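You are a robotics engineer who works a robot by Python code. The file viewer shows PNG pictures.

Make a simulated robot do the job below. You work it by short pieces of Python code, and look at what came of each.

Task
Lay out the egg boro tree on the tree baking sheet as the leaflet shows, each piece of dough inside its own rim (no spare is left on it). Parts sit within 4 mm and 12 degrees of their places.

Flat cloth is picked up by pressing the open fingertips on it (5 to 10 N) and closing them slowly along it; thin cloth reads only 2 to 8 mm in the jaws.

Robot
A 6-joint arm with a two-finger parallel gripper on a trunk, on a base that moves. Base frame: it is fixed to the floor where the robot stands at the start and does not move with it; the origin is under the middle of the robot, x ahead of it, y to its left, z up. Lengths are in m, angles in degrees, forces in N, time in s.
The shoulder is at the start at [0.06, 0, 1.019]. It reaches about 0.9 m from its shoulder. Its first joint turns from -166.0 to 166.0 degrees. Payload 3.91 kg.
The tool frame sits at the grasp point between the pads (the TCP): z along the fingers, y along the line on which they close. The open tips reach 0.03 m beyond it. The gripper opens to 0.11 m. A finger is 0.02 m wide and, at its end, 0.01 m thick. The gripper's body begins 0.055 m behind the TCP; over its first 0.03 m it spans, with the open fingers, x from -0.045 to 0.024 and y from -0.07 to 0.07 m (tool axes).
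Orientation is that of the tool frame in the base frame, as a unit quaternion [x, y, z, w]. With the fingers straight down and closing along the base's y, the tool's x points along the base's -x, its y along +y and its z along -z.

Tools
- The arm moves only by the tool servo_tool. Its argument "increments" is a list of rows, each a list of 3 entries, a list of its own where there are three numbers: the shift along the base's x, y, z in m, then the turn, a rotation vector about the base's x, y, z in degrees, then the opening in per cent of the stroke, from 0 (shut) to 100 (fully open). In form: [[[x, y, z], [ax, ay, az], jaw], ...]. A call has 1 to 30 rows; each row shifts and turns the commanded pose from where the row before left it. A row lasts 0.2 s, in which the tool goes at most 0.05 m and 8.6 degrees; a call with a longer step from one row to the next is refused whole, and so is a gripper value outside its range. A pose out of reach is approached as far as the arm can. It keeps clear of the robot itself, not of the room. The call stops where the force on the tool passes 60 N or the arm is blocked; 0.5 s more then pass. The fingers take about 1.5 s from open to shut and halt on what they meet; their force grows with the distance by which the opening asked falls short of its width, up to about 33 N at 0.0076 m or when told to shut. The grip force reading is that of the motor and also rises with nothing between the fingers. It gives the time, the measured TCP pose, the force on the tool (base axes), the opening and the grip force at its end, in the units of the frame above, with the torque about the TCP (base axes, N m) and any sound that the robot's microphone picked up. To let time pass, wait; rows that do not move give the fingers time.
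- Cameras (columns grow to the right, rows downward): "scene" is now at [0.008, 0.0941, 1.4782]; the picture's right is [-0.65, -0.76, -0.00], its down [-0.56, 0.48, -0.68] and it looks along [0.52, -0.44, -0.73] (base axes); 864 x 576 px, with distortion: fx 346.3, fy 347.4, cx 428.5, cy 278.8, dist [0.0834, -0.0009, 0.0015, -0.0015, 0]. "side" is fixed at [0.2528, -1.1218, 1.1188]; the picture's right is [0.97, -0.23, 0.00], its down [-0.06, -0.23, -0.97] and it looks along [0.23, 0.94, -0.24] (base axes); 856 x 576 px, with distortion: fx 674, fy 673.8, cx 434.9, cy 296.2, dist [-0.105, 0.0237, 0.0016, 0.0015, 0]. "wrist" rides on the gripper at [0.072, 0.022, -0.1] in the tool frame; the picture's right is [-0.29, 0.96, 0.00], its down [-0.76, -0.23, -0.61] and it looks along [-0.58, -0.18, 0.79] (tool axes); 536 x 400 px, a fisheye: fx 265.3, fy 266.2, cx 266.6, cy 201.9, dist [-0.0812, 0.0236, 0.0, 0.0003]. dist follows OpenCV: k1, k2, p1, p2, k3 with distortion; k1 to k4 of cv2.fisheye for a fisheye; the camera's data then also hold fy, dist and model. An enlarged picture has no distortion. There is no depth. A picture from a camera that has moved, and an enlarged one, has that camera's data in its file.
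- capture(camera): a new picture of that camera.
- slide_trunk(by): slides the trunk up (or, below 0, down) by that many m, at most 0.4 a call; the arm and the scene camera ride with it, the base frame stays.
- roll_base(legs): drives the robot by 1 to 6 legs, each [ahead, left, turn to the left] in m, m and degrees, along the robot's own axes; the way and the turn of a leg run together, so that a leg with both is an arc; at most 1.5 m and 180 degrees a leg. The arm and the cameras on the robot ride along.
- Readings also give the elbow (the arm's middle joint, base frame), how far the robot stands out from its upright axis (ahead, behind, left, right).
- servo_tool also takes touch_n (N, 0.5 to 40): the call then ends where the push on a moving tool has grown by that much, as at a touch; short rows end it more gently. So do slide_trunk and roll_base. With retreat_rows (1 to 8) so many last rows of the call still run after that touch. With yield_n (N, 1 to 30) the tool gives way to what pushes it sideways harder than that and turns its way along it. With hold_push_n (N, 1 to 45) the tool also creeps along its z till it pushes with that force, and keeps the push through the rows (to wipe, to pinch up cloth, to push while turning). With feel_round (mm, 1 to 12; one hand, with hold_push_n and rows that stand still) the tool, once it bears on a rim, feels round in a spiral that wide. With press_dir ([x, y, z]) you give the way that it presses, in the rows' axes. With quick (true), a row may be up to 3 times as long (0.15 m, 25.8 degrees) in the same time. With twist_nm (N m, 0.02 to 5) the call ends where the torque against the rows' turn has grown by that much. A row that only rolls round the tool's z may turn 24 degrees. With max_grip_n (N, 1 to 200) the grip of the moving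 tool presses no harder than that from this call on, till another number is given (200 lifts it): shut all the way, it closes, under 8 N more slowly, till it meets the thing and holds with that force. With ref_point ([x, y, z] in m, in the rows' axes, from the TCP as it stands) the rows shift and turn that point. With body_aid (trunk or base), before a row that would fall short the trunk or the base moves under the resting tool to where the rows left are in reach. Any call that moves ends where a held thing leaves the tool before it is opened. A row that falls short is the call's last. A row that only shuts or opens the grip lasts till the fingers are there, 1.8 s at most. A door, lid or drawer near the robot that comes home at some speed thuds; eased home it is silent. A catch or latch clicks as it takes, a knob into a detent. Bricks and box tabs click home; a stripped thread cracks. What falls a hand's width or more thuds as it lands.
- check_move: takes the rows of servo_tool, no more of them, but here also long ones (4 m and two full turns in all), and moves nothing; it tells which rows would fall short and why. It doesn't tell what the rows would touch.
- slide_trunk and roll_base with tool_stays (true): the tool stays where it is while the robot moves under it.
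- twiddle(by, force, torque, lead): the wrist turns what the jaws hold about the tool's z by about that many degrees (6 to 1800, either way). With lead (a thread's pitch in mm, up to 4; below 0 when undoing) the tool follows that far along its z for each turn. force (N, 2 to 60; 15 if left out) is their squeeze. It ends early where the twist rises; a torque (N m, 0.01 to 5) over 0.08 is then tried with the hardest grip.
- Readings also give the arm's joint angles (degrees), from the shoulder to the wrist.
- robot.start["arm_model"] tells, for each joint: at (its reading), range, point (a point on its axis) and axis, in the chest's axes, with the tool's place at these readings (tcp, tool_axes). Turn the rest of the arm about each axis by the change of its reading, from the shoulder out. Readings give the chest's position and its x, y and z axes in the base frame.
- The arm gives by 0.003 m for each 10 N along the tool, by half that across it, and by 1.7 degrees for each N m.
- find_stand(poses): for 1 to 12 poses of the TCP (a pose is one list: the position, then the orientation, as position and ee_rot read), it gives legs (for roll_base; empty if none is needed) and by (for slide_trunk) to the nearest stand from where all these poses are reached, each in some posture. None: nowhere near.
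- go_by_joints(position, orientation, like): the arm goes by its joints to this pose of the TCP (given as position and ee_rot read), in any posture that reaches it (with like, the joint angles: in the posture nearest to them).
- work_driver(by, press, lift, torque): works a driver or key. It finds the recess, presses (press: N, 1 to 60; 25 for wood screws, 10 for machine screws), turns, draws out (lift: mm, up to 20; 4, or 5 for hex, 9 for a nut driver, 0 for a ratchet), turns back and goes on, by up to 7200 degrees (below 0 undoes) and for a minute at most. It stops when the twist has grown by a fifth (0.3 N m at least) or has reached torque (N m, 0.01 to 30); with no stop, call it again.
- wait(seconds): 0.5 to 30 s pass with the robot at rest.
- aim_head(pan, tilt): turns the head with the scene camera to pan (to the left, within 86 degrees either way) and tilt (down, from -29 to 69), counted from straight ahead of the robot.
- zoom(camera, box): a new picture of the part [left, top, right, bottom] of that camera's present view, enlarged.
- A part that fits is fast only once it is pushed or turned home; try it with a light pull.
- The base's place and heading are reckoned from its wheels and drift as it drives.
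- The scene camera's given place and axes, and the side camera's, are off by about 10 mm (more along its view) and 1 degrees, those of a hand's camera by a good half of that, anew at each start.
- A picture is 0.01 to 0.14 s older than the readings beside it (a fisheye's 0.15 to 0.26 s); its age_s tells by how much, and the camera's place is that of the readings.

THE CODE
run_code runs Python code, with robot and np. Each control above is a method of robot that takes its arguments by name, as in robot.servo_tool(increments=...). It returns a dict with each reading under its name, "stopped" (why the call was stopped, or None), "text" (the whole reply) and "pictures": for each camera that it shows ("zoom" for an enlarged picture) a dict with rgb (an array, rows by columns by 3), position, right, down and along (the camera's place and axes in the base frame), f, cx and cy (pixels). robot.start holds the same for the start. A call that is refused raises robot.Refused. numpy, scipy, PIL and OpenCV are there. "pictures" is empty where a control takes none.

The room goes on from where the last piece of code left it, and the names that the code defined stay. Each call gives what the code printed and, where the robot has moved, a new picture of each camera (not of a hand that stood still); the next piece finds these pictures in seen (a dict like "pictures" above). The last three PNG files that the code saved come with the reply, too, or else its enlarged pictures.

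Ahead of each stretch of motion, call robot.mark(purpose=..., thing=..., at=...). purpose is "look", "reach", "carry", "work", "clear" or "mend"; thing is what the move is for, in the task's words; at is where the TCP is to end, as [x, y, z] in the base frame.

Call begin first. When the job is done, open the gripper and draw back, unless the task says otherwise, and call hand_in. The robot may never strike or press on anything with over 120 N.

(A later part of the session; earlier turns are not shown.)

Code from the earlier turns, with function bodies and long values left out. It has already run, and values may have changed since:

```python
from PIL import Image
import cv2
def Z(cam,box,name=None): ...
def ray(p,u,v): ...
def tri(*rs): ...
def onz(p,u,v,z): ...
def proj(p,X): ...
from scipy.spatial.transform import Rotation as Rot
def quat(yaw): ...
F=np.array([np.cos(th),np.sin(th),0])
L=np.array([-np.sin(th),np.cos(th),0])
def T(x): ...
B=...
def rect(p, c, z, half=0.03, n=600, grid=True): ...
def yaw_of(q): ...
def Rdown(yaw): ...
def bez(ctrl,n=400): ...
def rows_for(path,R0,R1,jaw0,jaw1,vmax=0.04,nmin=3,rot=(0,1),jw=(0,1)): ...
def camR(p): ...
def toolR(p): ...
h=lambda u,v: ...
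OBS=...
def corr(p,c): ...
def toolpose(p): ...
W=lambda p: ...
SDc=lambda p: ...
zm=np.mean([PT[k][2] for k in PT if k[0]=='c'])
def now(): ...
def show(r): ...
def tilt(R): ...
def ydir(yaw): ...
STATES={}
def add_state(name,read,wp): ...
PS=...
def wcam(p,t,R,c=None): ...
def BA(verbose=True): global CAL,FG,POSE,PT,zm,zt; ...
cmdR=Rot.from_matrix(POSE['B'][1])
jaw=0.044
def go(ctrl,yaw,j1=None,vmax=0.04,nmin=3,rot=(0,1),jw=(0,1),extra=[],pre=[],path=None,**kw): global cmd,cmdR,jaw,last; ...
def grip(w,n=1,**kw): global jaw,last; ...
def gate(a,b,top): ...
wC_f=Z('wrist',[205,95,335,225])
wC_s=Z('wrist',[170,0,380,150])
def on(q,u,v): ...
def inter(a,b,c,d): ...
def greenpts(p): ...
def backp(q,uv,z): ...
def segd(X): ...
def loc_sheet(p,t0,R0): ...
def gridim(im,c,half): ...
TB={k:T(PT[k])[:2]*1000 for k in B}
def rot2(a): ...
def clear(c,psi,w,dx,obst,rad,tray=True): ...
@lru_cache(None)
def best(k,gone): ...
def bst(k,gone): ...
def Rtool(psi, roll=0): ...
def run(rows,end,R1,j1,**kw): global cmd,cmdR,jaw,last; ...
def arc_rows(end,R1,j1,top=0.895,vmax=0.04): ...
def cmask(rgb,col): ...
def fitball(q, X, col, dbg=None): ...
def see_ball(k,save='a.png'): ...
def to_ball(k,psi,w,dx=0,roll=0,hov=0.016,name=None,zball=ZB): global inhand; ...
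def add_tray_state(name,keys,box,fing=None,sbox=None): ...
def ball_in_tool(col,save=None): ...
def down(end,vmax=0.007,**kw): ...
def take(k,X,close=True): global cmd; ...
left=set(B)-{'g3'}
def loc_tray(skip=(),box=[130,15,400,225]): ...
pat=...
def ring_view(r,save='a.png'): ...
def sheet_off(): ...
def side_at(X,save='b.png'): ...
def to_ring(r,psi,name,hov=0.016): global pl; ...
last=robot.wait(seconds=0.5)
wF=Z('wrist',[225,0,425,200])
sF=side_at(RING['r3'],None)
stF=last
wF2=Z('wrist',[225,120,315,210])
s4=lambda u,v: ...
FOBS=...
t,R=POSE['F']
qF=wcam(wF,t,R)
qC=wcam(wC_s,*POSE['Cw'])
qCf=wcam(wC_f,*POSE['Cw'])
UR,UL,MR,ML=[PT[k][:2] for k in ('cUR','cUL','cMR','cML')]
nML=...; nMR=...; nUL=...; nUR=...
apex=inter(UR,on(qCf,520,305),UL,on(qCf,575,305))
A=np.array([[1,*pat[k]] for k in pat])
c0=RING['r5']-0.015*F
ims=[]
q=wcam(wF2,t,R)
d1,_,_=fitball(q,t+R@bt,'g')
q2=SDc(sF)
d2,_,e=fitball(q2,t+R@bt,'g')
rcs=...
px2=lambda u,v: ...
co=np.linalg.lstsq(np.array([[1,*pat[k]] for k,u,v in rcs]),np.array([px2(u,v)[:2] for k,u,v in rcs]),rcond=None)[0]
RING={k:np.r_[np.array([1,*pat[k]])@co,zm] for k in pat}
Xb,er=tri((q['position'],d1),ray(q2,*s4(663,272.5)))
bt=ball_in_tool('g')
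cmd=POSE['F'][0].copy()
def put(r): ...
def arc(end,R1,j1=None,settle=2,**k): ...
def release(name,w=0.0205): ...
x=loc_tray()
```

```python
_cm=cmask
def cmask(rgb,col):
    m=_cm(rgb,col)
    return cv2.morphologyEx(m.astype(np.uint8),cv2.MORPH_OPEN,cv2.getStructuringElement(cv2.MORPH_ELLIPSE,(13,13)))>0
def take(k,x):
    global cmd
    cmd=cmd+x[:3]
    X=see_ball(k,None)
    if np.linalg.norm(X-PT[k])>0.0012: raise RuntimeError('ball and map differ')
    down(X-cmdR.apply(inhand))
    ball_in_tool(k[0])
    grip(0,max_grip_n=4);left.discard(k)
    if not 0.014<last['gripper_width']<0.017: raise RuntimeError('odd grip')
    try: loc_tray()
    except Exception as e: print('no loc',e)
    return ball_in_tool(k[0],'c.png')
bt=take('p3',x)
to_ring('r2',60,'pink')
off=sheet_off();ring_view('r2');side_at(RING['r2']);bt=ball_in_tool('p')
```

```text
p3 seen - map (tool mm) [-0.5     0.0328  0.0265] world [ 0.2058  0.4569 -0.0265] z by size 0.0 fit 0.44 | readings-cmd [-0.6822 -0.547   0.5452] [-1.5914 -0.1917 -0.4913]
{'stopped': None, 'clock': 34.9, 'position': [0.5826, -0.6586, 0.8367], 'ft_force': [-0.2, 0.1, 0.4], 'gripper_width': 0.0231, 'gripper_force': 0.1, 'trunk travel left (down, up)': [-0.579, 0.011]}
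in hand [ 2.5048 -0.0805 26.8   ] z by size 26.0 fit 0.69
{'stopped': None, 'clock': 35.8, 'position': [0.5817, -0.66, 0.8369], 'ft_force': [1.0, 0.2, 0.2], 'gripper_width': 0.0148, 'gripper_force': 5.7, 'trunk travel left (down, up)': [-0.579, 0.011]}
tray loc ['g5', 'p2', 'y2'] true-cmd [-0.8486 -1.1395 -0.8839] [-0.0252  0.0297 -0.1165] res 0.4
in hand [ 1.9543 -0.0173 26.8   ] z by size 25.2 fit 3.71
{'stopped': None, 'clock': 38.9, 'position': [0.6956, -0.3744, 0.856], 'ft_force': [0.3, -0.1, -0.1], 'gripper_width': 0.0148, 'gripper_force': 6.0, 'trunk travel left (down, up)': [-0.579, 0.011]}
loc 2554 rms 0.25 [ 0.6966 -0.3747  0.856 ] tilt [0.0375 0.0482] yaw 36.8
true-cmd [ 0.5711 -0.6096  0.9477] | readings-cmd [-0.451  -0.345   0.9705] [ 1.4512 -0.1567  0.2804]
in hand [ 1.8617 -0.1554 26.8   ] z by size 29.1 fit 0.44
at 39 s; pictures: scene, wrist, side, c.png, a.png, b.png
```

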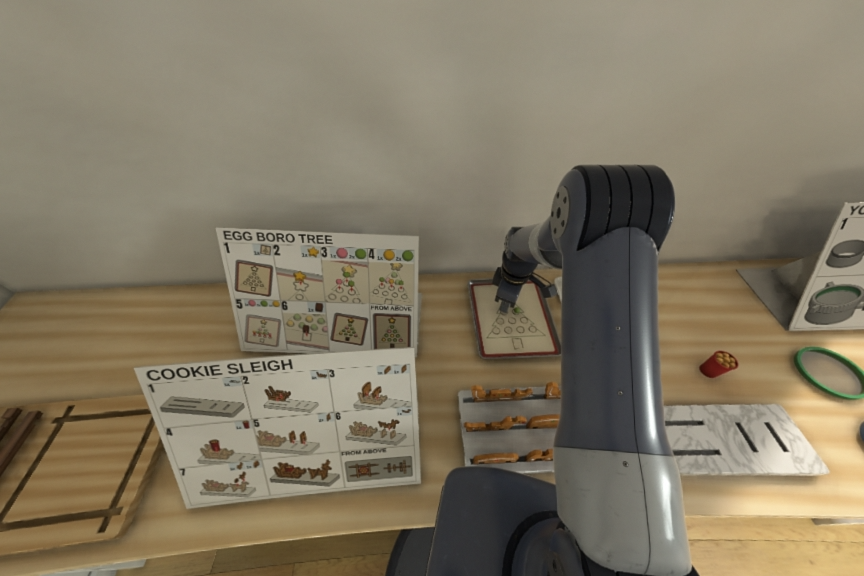

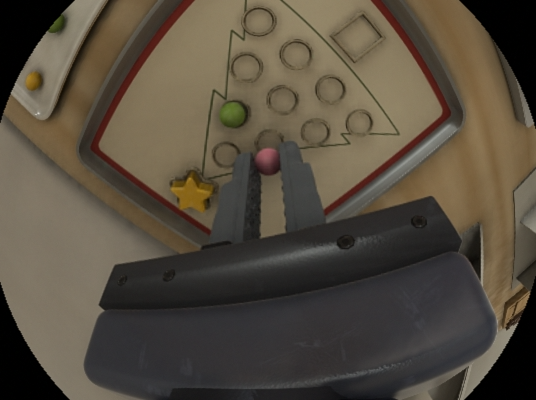

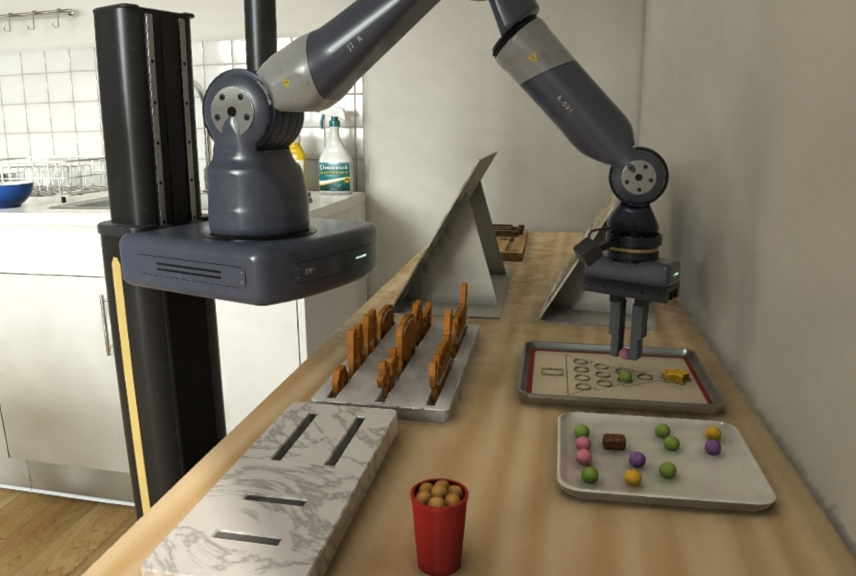

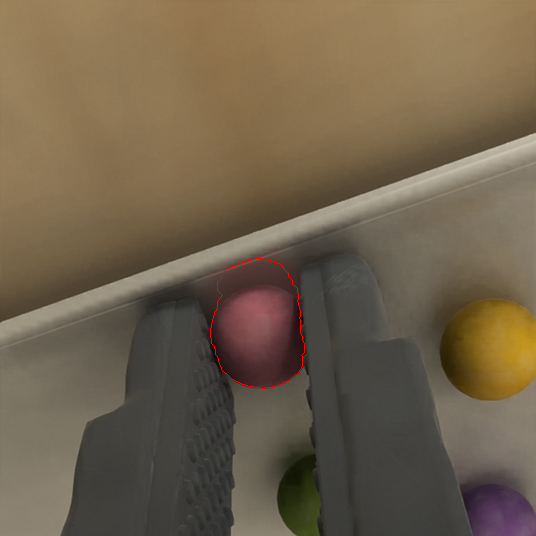

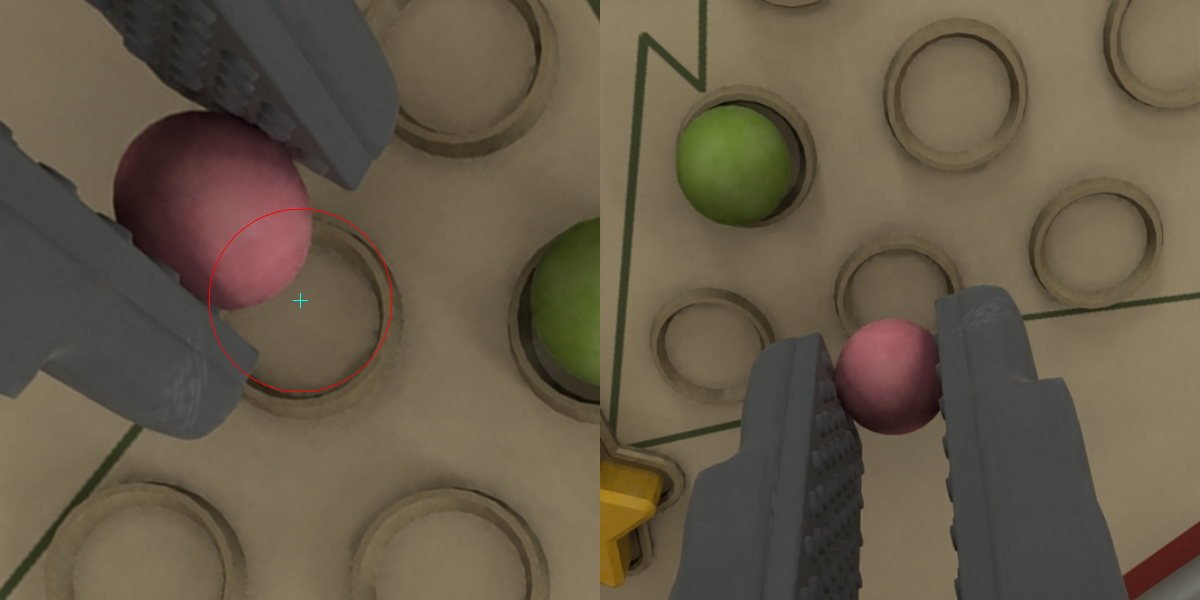

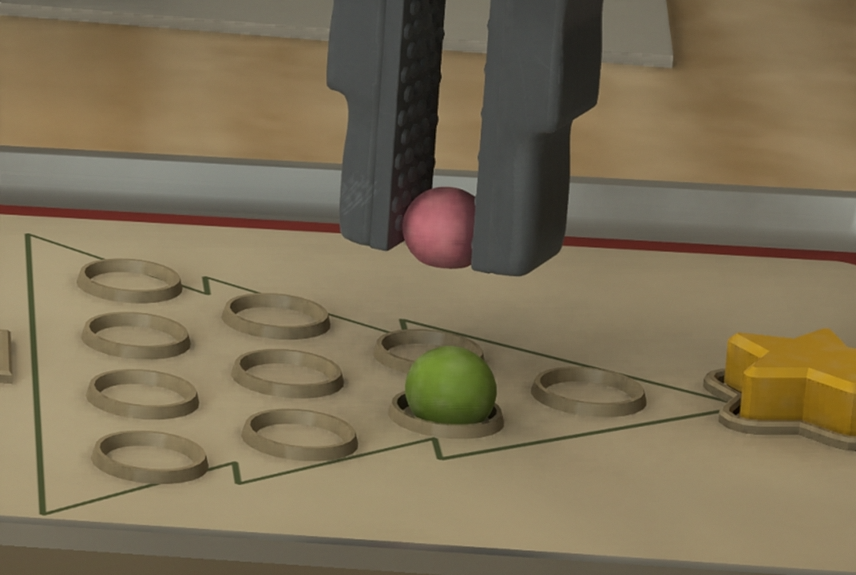

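```python
def held(col,off):
    global bt,cmd
    cmd=cmd+off;R=cmdR.as_matrix()
    q=wcam(Z('wrist',[205,85,335,215]),cmd,R);d1,_,e1=fitball(q,cmd+R@bt,col)
    z=0.0258
    try:
        q2=SDc(side_at(cmd+R@bt,None));d2,rng,e=fitball(q2,cmd+R@bt,col)
        Xb,er=tri((q['position'],d1),(q2['position'],d2));b=R.T@(Xb-cmd);print('held by two cameras',b*1000,round(er[0]*1000,2),round(e,2))
        if e<0.6 and er[0]<0.0004 and 0.0245<b[2]<0.028: z=(b[2]+z)/2
    except Exception as ex: print('side does not see it')
    inhand[2]=z;bt=ball_in_tool(col)
def put(r):
    down(RING[r]+[0,0,0.008+0.0003]-cmdR.apply(bt))
def check_in(r,col):
    off=sheet_off();b=cmd+off+cmdR.apply(bt)-RING[r];print('ball - ring (f,l,z)',T(b)*1000)
    if np.linalg.norm(b[:2])>0.0022 or abs(last['ft_force'][2])>5: raise RuntimeError('look first')
held('p',off);put('r2');check_in('r2','p');side_at(RING['r2'],'c.png')
release('pink ball of dough')
X=to_ball('g6',10,28)
x=loc_tray();side_at(PT['g6']);
```

```text
held by two cameras [ 2.4093  0.1226 26.0052] 0.19 1.68
in hand [ 2.3902 -0.0154 25.8   ] z by size 29.2 fit 0.43
{'stopped': None, 'clock': 40.2, 'position': [0.6951, -0.3745, 0.8358], 'ft_force': [0.0, -0.2, 0.3], 'gripper_width': 0.0148, 'gripper_force': 5.7, 'trunk travel left (down, up)': [-0.579, 0.011]}
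loc 3227 rms 0.26 [ 0.6962 -0.3737  0.837 ] tilt [-0.1176  0.005 ] yaw 36.89
true-cmd [-0.1923  0.1358 -0.6091] | readings-cmd [-1.3003 -0.7059 -1.8295] [-1.9616 -0.2453 -0.7422]
ball - ring (f,l,z) [-0.2301  0.0498  7.6909]
{'stopped': None, 'clock': 40.7, 'position': [0.695, -0.3747, 0.8383], 'ft_force': [0.3, 0.3, -0.3], 'gripper_width': 0.0208, 'gripper_force': 0.1, 'trunk travel left (down, up)': [-0.579, 0.011]}
{'stopped': None, 'clock': 43.6, 'position': [0.5935, -0.6317, 0.8518], 'ft_force': [0.0, 0.5, 1.0], 'gripper_width': 0.0278, 'gripper_force': 0.0, 'trunk travel left (down, up)': [-0.579, 0.011]}
g6 seen - map (tool mm) [-1.6067  0.0285 -0.0085] world [ 1.572  -0.3337  0.0085] z by size -0.0019 fit 0.23 | readings-cmd [-1.6336  0.4289 -1.0365] [-0.9609  0.5377 -1.1963]
tray loc ['g1', 'g2', 'g4', 'g5', 'g6', 'p1', 'p2', 'v2', 'y2'] true-cmd [-1.0496  0.1479 -0.4411] [ 0.0608  0.1115 -0.1771] res 0.6
at 44 s; pictures: scene, wrist, side, c.png, a.png, b.png
```

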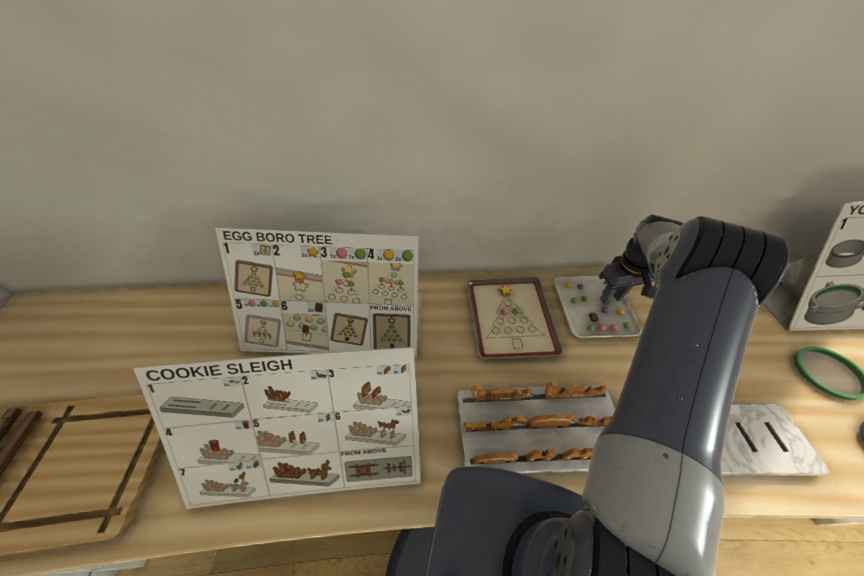

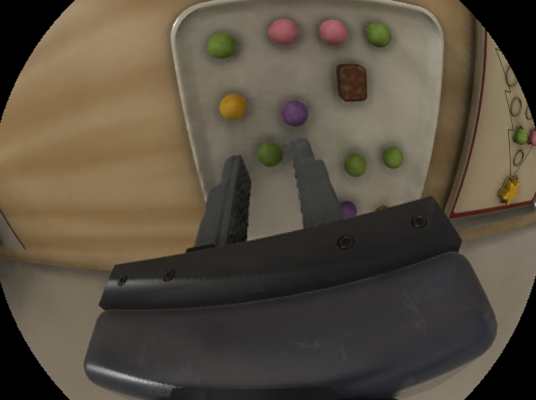

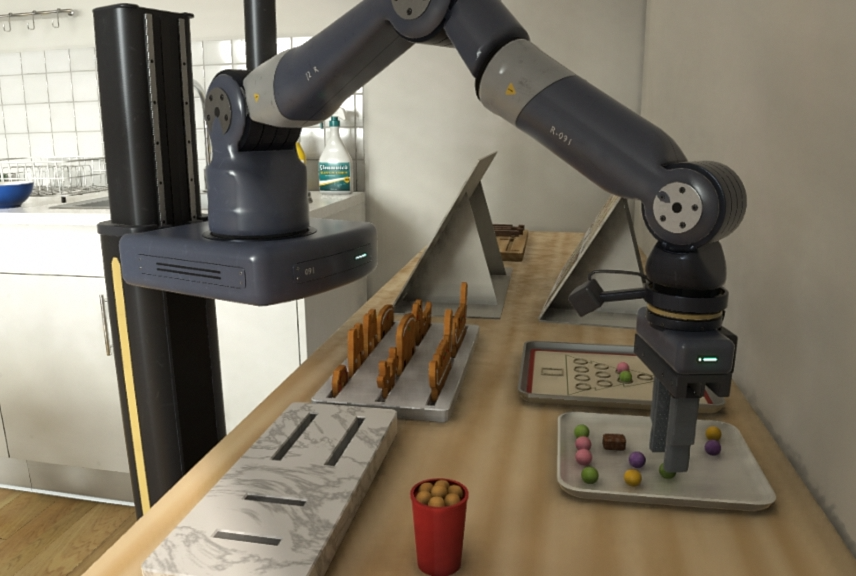

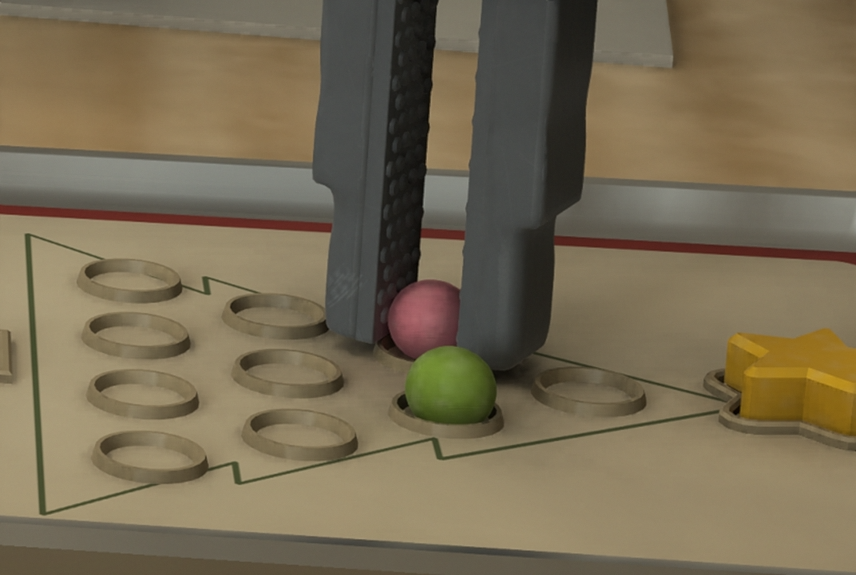

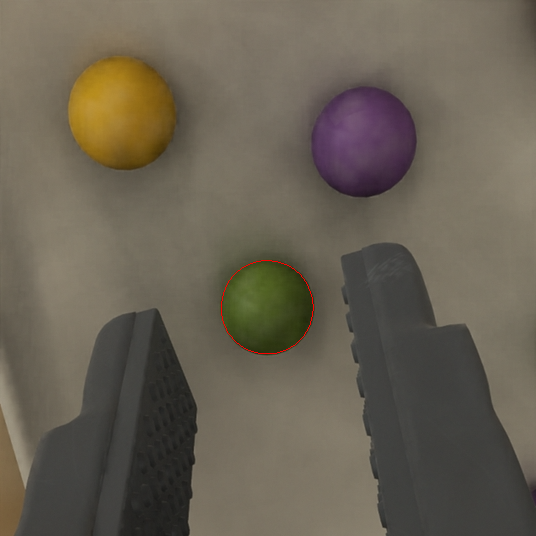

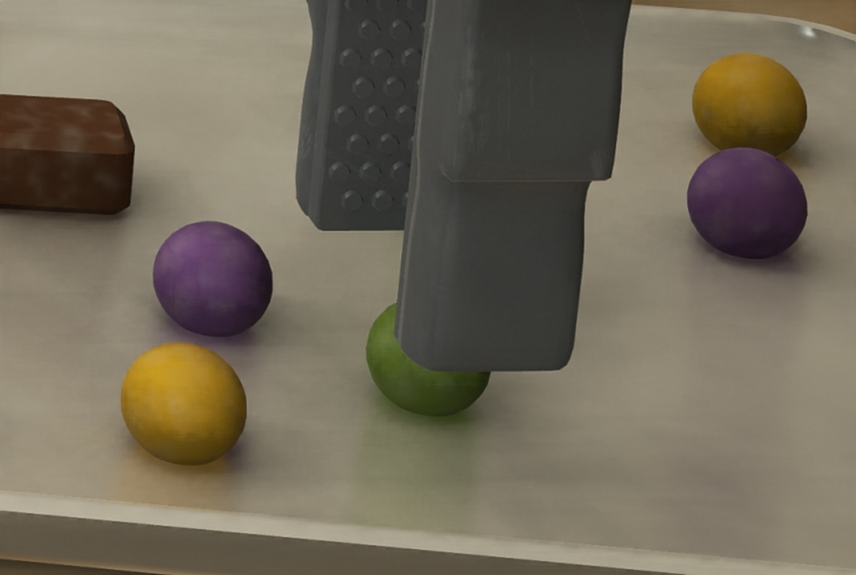

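```python
FF=np.array([0.0008,0,0.0006])
inhand[0]=0.001
bt=take('g6',x)
cmd=cmd+FF
to_ring('r1',0,'green')
off=sheet_off();ring_view('r1');side_at(RING['r1']);
```

```text
g6 seen - map (tool mm) [-0.3323 -0.0089 -0.0085] world [ 0.3218 -0.0834  0.0085] z by size -0.0024 fit 0.23 | readings-cmd [-0.584   0.281  -0.5954] [ 0.0887  0.3898 -0.7552]
{'stopped': None, 'clock': 44.7, 'position': [0.5962, -0.6327, 0.8362], 'ft_force': [-0.1, -0.8, -0.5], 'gripper_width': 0.0278, 'gripper_force': 0.2, 'trunk travel left (down, up)': [-0.579, 0.011]}
in hand [ 2.154   0.7431 26.8   ] z by size 30.1 fit 0.21
{'stopped': None, 'clock': 46.4, 'position': [0.5965, -0.6323, 0.8373], 'ft_force': [-0.7, -0.9, 1.5], 'gripper_width': 0.0155, 'gripper_force': 4.0, 'trunk travel left (down, up)': [-0.579, 0.011]}
tray loc ['g1', 'g2', 'g4', 'g5', 'p1', 'p2', 'v2', 'y2'] true-cmd [ 0.2079 -0.5685  0.0389] [-0.1605  0.1314 -0.0565] res 0.6
in hand [ 1.8538 -0.1207 26.8   ] z by size 29.7 fit 0.41
{'stopped': None, 'clock': 49.3, 'position': [0.7155, -0.4, 0.8552], 'ft_force': [-0.9, -1.0, 0.2], 'gripper_width': 0.0155, 'gripper_force': 4.0, 'trunk travel left (down, up)': [-0.579, 0.011]}
loc 2882 rms 0.26 [ 0.7161 -0.3993  0.8534] tilt [0.154  0.1677] yaw -23.25
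true-cmd [ 1.5171  1.5281 -1.5917] | readings-cmd [0.8753 0.8178 0.1705] [ 0.6852  0.9394 -1.19  ]
at 49 s; pictures: scene, wrist, side, c.png, a.png, b.png
```

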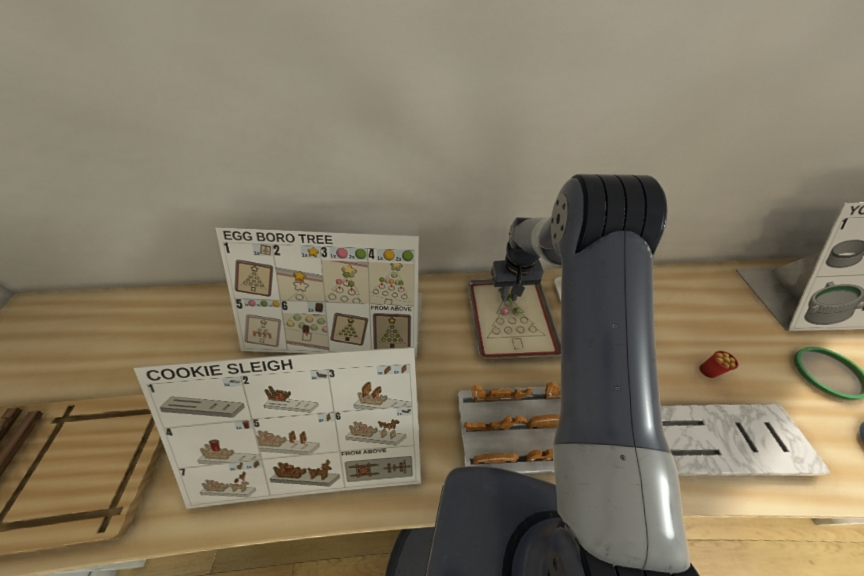

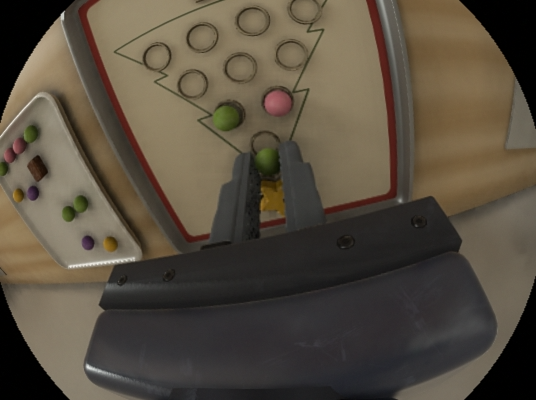

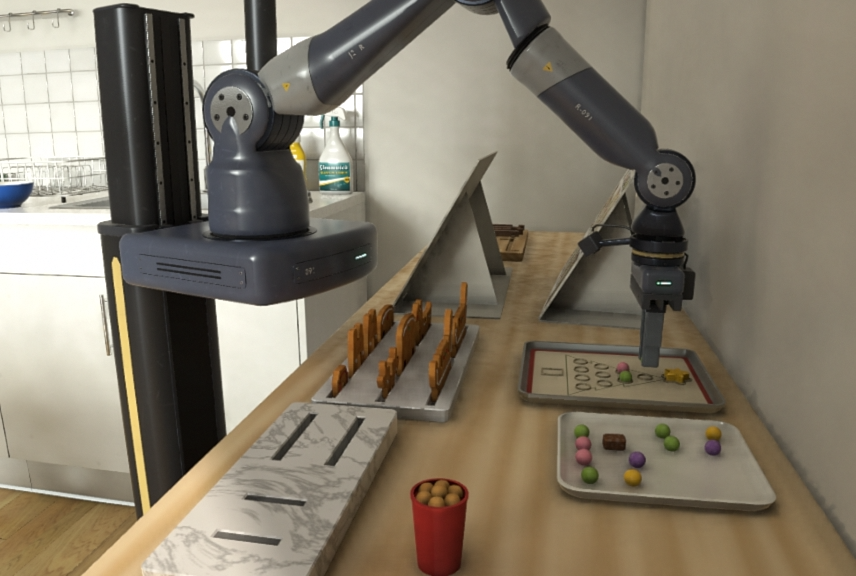

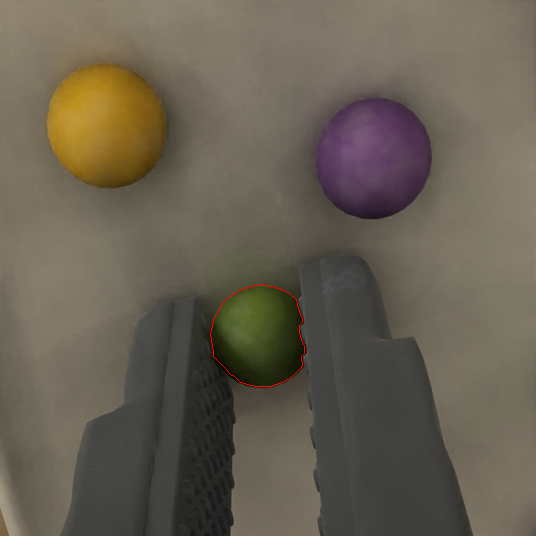

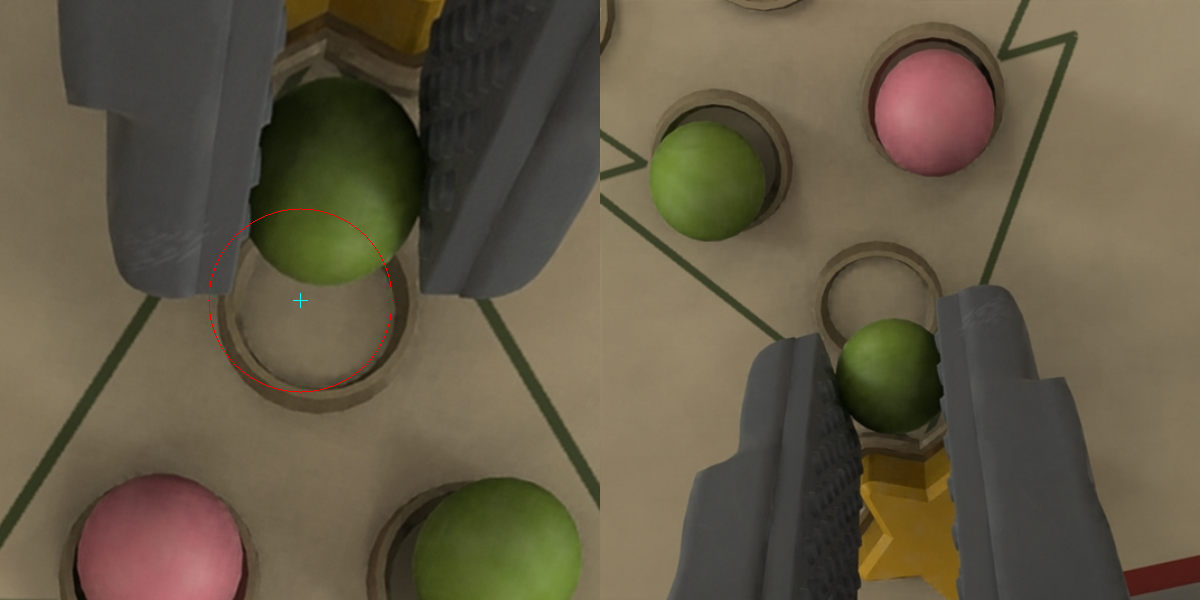

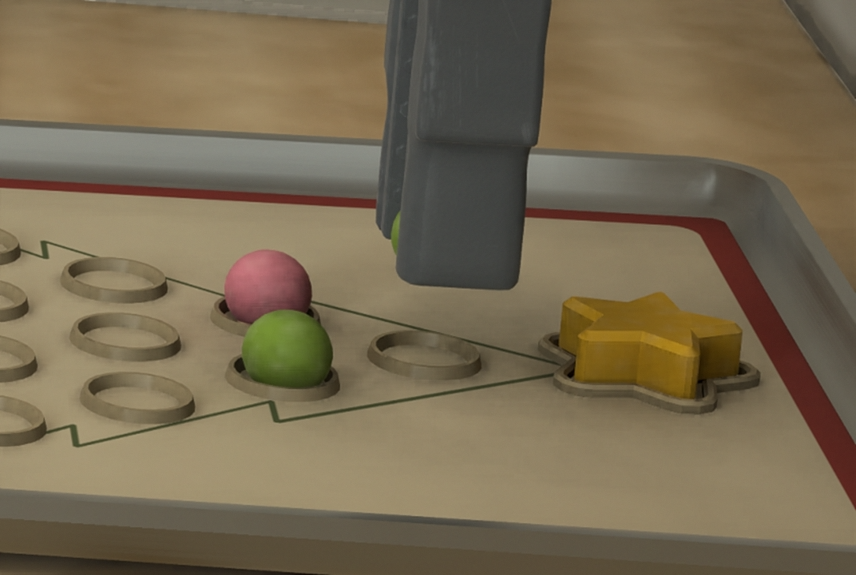

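```python
def held(col,off,z=0.0262):
    global bt,cmd
    p=Z('wrist',[205,85,335,215])
    off=off.copy();off[2]=0.55*off[2]+0.15*(last['position'][2]-cmd[2])+0.15*(toolpose(p)[0][2]-cmd[2])
    cmd=cmd+off;inhand[2]=z;bt=ball_in_tool(col)
held('g',off);put('r1');check_in('r1','g');ring_view('r1','c.png')
release('green ball of dough');sheet_off()
print('y1 clearance',[(psi,round(clear(TB['y1'],psi,23,0,np.array([TB['v1']]),8),1)) for psi in (-25,-20,-15,-10,-5,0)])
cmd=cmd-FF*[1,1,0.3]
X=to_ball('y1',-10,23)
x=loc_tray();side_at(PT['y1']);
```

```text
in hand [ 2.1393 -0.0084 26.2   ] z by size 29.2 fit 0.56
{'stopped': None, 'clock': 50.4, 'position': [0.7137, -0.403, 0.8371], 'ft_force': [-0.7, 0.3, -0.9], 'gripper_width': 0.0155, 'gripper_force': 4.2, 'trunk travel left (down, up)': [-0.579, 0.011]}
loc 3055 rms 0.27 [ 0.7151 -0.4032  0.8391] tilt [0.124  0.2052] yaw -23.26
true-cmd [ 0.2509 -2.1646  1.0252] | readings-cmd [-1.1436 -1.9672 -0.9295] [-0.37   -3.0478 -1.7922]
ball - ring (f,l,z) [ 1.0767 -1.8945  9.3252]
{'stopped': None, 'clock': 51.0, 'position': [0.7134, -0.4034, 0.8374], 'ft_force': [0.1, -0.1, -0.4], 'gripper_width': 0.0202, 'gripper_force': 0.1, 'trunk travel left (down, up)': [-0.579, 0.011]}
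loc 3107 rms 0.27 [ 0.7146 -0.403   0.8372] tilt [0.1108 0.2081] yaw -23.25
true-cmd [-0.2163 -1.925  -0.8177] | readings-cmd [-1.4436 -2.3672 -0.6295] [-0.7936 -3.527  -1.5721]
y1 clearance [(-25, np.float64(-2.5)), (-20, np.float64(-0.4)), (-15, np.float64(2.2)), (-10, np.float64(3.7)), (-5, np.float64(3.4)), (0, np.float64(2.8))]
{'stopped': None, 'clock': 53.5, 'position': [0.6853, -0.5798, 0.8527], 'ft_force': [0.6, 0.7, -1.0], 'gripper_width': 0.0231, 'gripper_force': 0.1, 'trunk travel left (down, up)': [-0.579, 0.011]}
y1 seen - map (tool mm) [1.0457 1.7542 0.0609] world [ 0.0784  2.0407 -0.0609] z by size -0.0027 fit 0.22 | readings-cmd [-0.1138 -1.8211 -0.2059] [ 0.3413 -3.3188 -1.4978]
tray loc ['g1', 'g2', 'y1'] true-cmd [ 0.1519 -2.153  -0.1152] [-0.0229  0.004  -0.0935] res 0.3
at 53 s; pictures: scene, wrist, side, c.png, a.png, b.png
```

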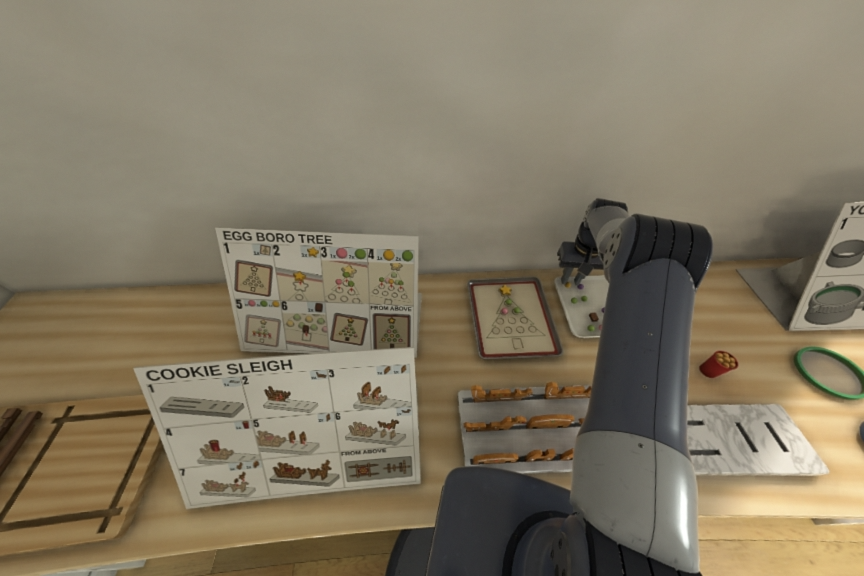

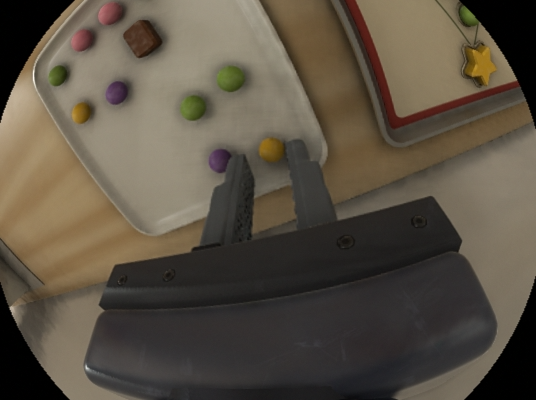

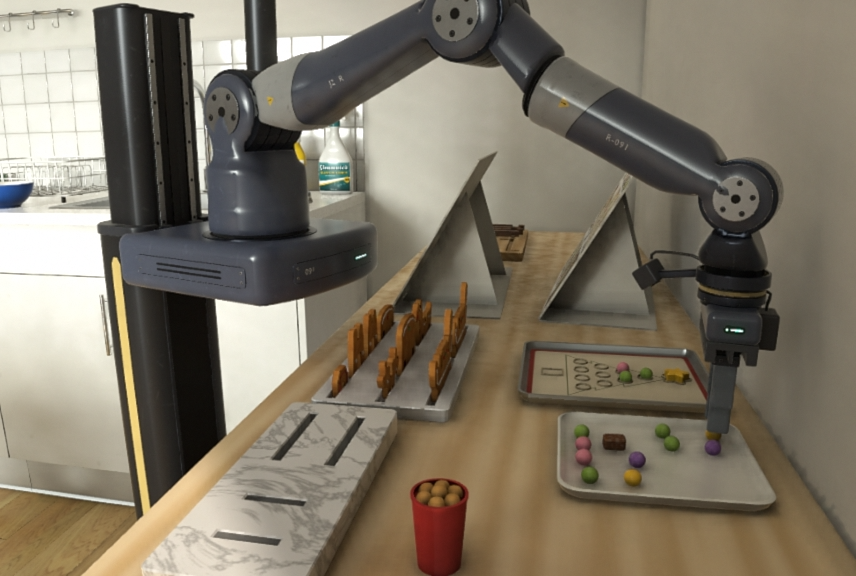

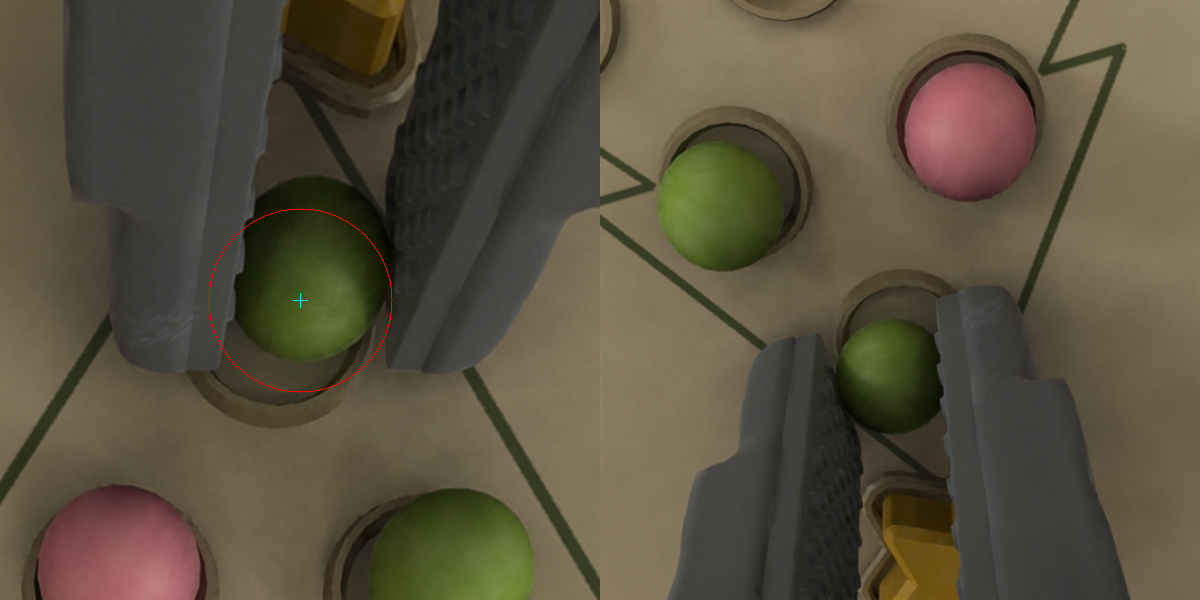

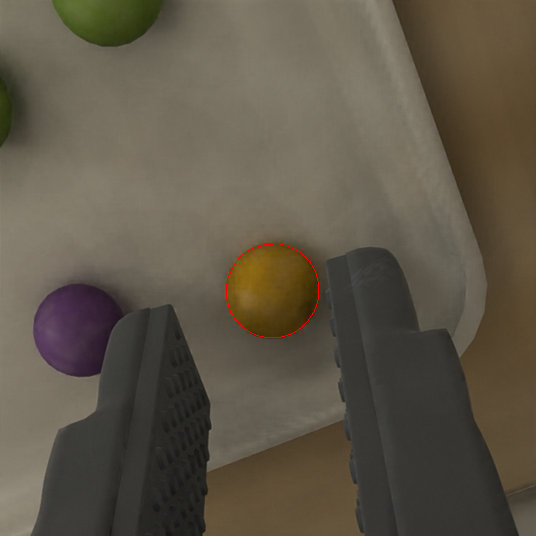

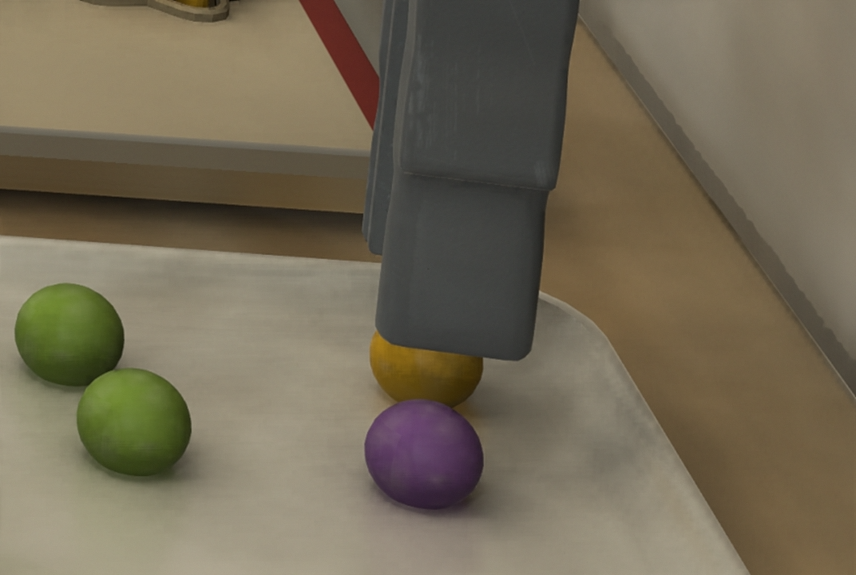

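```python
cc=np.array([0.55,1.43,0.69])/1000
def correct(off):
    # the hand's stop scatters by about 1 mm, so a measured offset is blended with the earlier ones
    global cmd,cc
    hv=(cc+off)*1000;print('hover true-raw',hv)
    pred=np.array([0.85*hv[0],-0.48+0.3*(hv[1]-0.12),0.5*hv[2]+0.3])/1000
    cmd=cmd+pred-cc;cc=pred
def take(k,x):
    global cmd
    cmd=cmd+x[:3];X=see_ball(k,None);cmd=cmd-x[:3]
    if np.linalg.norm(X-PT[k])>0.0012: raise RuntimeError('ball and map differ')
    correct(x[:3])
    down((X+PT[k])/2-cmdR.apply(inhand))
    ball_in_tool(k[0])
    grip(0,max_grip_n=4);left.discard(k)
    if not 0.014<last['gripper_width']<0.017: raise RuntimeError('odd grip')
    try: print('down true-raw',(loc_tray()[:3]+cc)*1000)
    except Exception as e: print('no loc',e)
    return ball_in_tool(k[0],'c.png')
def held(col,off,z=0.0262):
    global bt
    correct(off);inhand[2]=z;bt=ball_in_tool(col)
bt=take('y1',x)
to_ring('r5',0,'yellow')
off=sheet_off();ring_view('r5');side_at(RING['r5']);
```

```text
y1 seen - map (tool mm) [-0.1963  0.0428  0.0609] world [ 0.1879 -0.071  -0.0609] z by size -0.003 fit 0.22 | readings-cmd [-0.2657  0.3319 -0.0907] [ 0.1894 -1.1658 -1.3826]
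hover true-raw [ 0.7019 -0.723   0.5748]
{'stopped': None, 'clock': 54.7, 'position': [0.6855, -0.578, 0.8363], 'ft_force': [0.0, -0.1, -0.1], 'gripper_width': 0.0231, 'gripper_force': 0.1, 'trunk travel left (down, up)': [-0.579, 0.011]}
in hand [ 0.3162 -0.6151 26.8   ] z by size 29.4 fit 0.26
{'stopped': None, 'clock': 55.6, 'position': [0.6854, -0.578, 0.8365], 'ft_force': [-0.2, 0.3, -0.2], 'gripper_width': 0.015, 'gripper_force': 3.7, 'trunk travel left (down, up)': [-0.579, 0.011]}
tray loc ['g1', 'g2'] true-cmd [ 0.1111  0.1978 -0.1518] [ 0.0029 -0.003  -0.0997] res 0.1
down true-raw [ 0.7077 -0.5351  0.4357]
in hand [-0.3363 -0.2093 26.8   ] z by size 29.2 fit 0.7
{'stopped': None, 'clock': 58.1, 'position': [0.6609, -0.378, 0.8531], 'ft_force': [-0.5, 1.0, -0.1], 'gripper_width': 0.015, 'gripper_force': 3.1, 'trunk travel left (down, up)': [-0.579, 0.011]}
loc 1427 rms 0.28 [ 0.661  -0.378   0.8549] tilt [-0.3496 -0.5878] yaw -23.43
true-cmd [-2.1729  0.0531 -0.0936] | readings-cmd [-2.3197  0.0039 -1.9295] [-1.353  -0.6894 -1.6749]
at 58 s; pictures: scene, wrist, side, c.png, a.png, b.png
```

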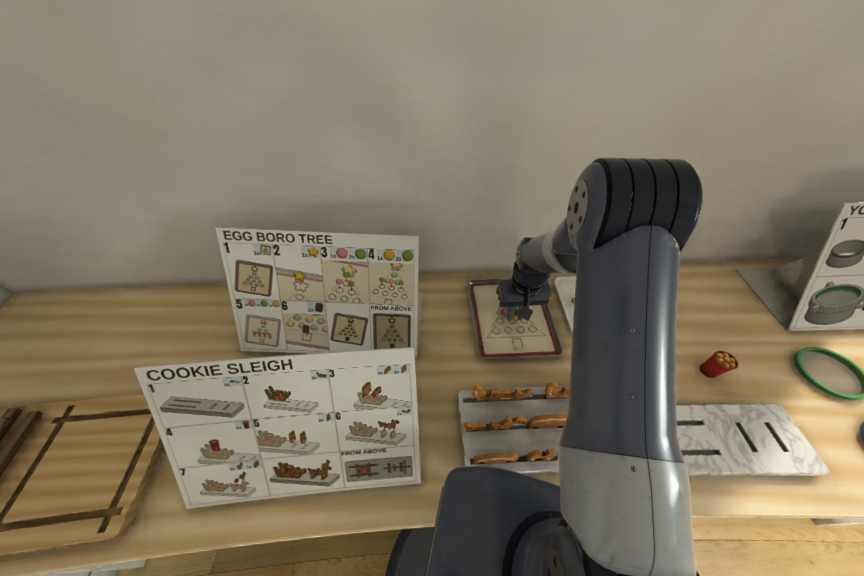

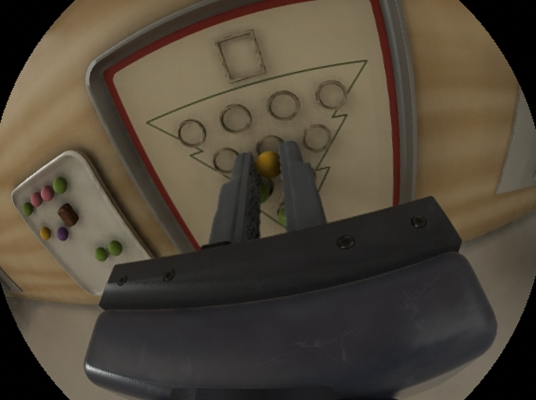

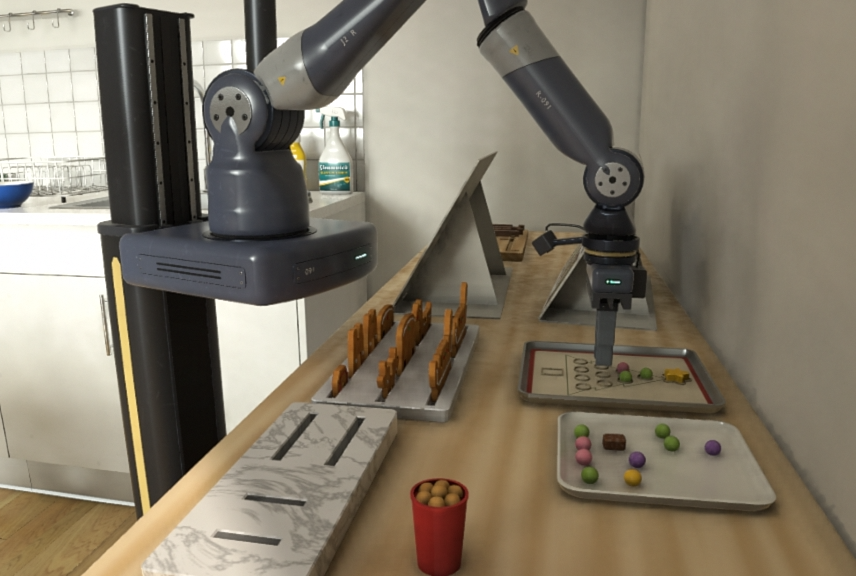

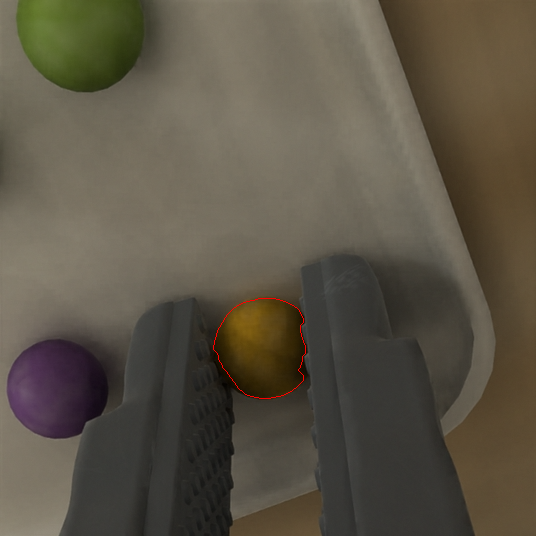

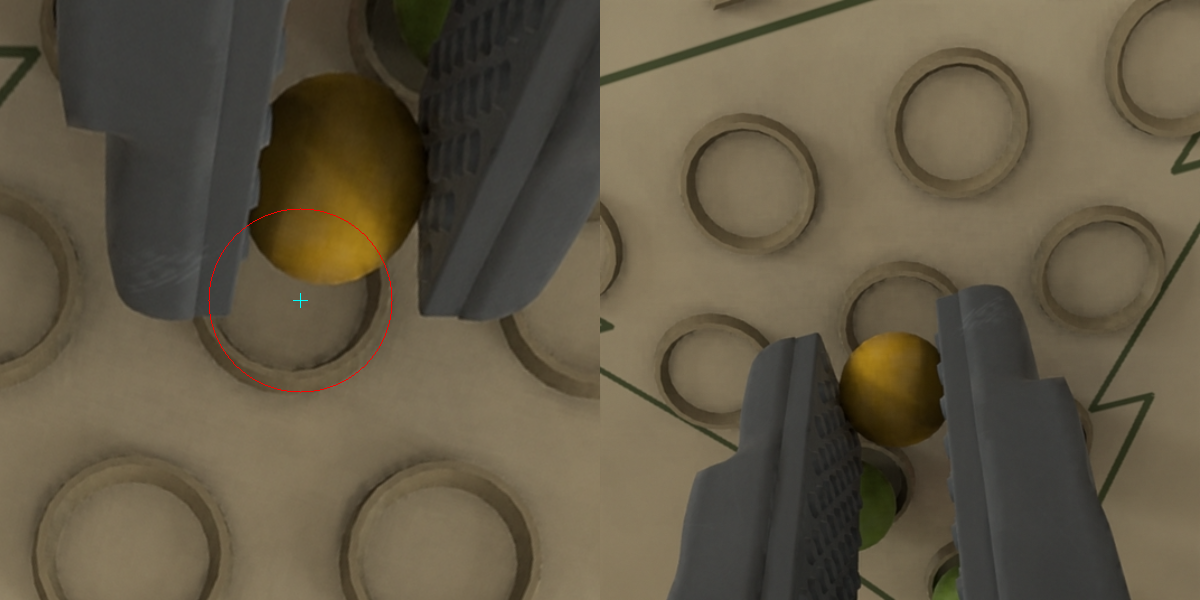

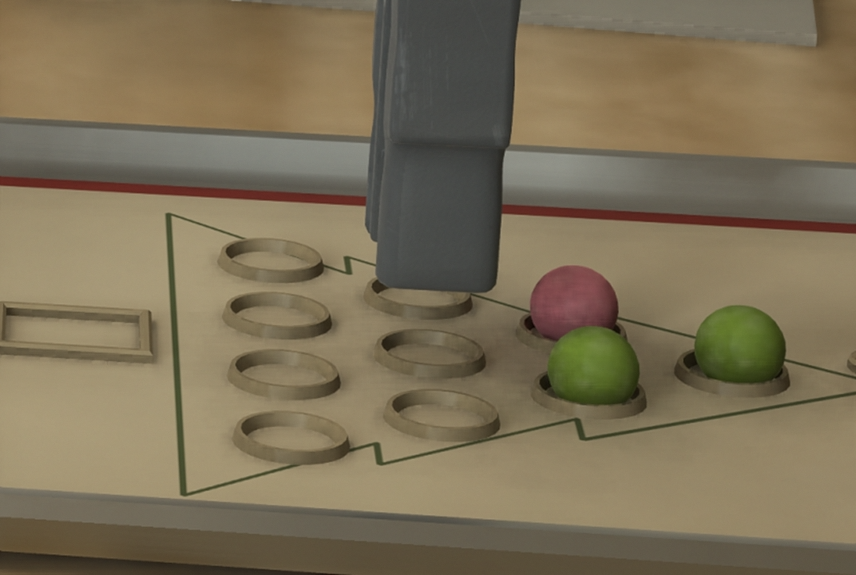

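```python
def sheet_off():
    p=Z('wrist',[135,15,400,225]);t,R=loc_sheet(p,cmd,cmdR.as_matrix());v=np.array([0,0,0.026])
    o=t+R@v-cmd-cmdR.apply(v);r1_=np.array(last['position'])-cmd;r2_=toolpose(p)[0]-cmd
    print('true-cmd',o*1000,'| readings-cmd',r1_*1000,r2_*1000,'tilt read',tilt(Rot.from_quat(last['ee_rot']))[:2])
    o[2]=0.6*o[2]+0.2*r1_[2]+0.2*r2_[2]
    return o
off=sheet_off()
held('y',off);put('r5');check_in('r5','y');ring_view('r5','c.png')
release('yellow ball of dough');print('down true-raw',(sheet_off()+cc)*1000)
X=to_ball('g1',-52,26)
x=loc_tray();side_at(PT['g1']);
```

```text
loc 943 rms 0.27 [ 0.6609 -0.3779  0.8552] tilt [-0.3625 -0.6536] yaw -23.42
true-cmd [-1.9963 -0.0925  0.1574] | readings-cmd [-2.3197  0.0039 -1.9295] [-1.353  -0.6894 -1.6749] tilt read [ 0.1122 -0.0233]
hover true-raw [-1.3997 -0.8254 -0.039 ]
in hand [-0.0177 -0.1655 26.2   ] z by size 29.0 fit 0.55
{'stopped': None, 'clock': 59.3, 'position': [0.6637, -0.3774, 0.8366], 'ft_force': [-0.4, 0.0, 0.4], 'gripper_width': 0.015, 'gripper_force': 3.4, 'trunk travel left (down, up)': [-0.579, 0.011]}
loc 1230 rms 0.23 [ 0.6653 -0.3771  0.8383] tilt [ 0.007  -0.0236] yaw -23.39
true-cmd [1.7852 1.1041 0.2435] | readings-cmd [ 0.2042  0.7687 -1.4295] [ 1.1392 -0.461  -1.6608] tilt read [ 0.1122 -0.0233]
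ball - ring (f,l,z) [1.2119 1.7138 7.8281]
{'stopped': None, 'clock': 59.9, 'position': [0.6648, -0.3768, 0.8389], 'ft_force': [-0.4, -0.4, 0.0], 'gripper_width': 0.0203, 'gripper_force': 0.0, 'trunk travel left (down, up)': [-0.579, 0.011]}
loc 1282 rms 0.24 [ 0.6653 -0.3775  0.8375] tilt [-0.0838  0.0327] yaw -23.28
true-cmd [ 1.788   0.6601 -0.5066] | readings-cmd [1.3042 1.3687 0.8705] [ 0.9851  1.1485 -1.1976] tilt read [-0.4256  0.2053]
down true-raw [ 0.5983 -0.1035 -0.0889]
{'stopped': None, 'clock': 62.6, 'position': [0.6371, -0.5574, 0.8516], 'ft_force': [0.7, -0.7, 0.4], 'gripper_width': 0.0261, 'gripper_force': 0.2, 'trunk travel left (down, up)': [-0.579, 0.011]}
g1 seen - map (tool mm) [ 0.1457 -0.0875 -0.0239] world [-0.1223  0.1181  0.0239] z by size -0.0022 fit 0.22 | readings-cmd [-0.2724 -0.0381 -1.221 ] [-0.4491 -0.6577 -2.0941]
tray loc ['g1', 'g4', 'p1', 'p2'] true-cmd [ 0.1519 -0.5345 -0.4999] [-0.0129 -0.0077 -0.4056] res 0.4
at 63 s; pictures: scene, wrist, side, c.png, a.png, b.png
```

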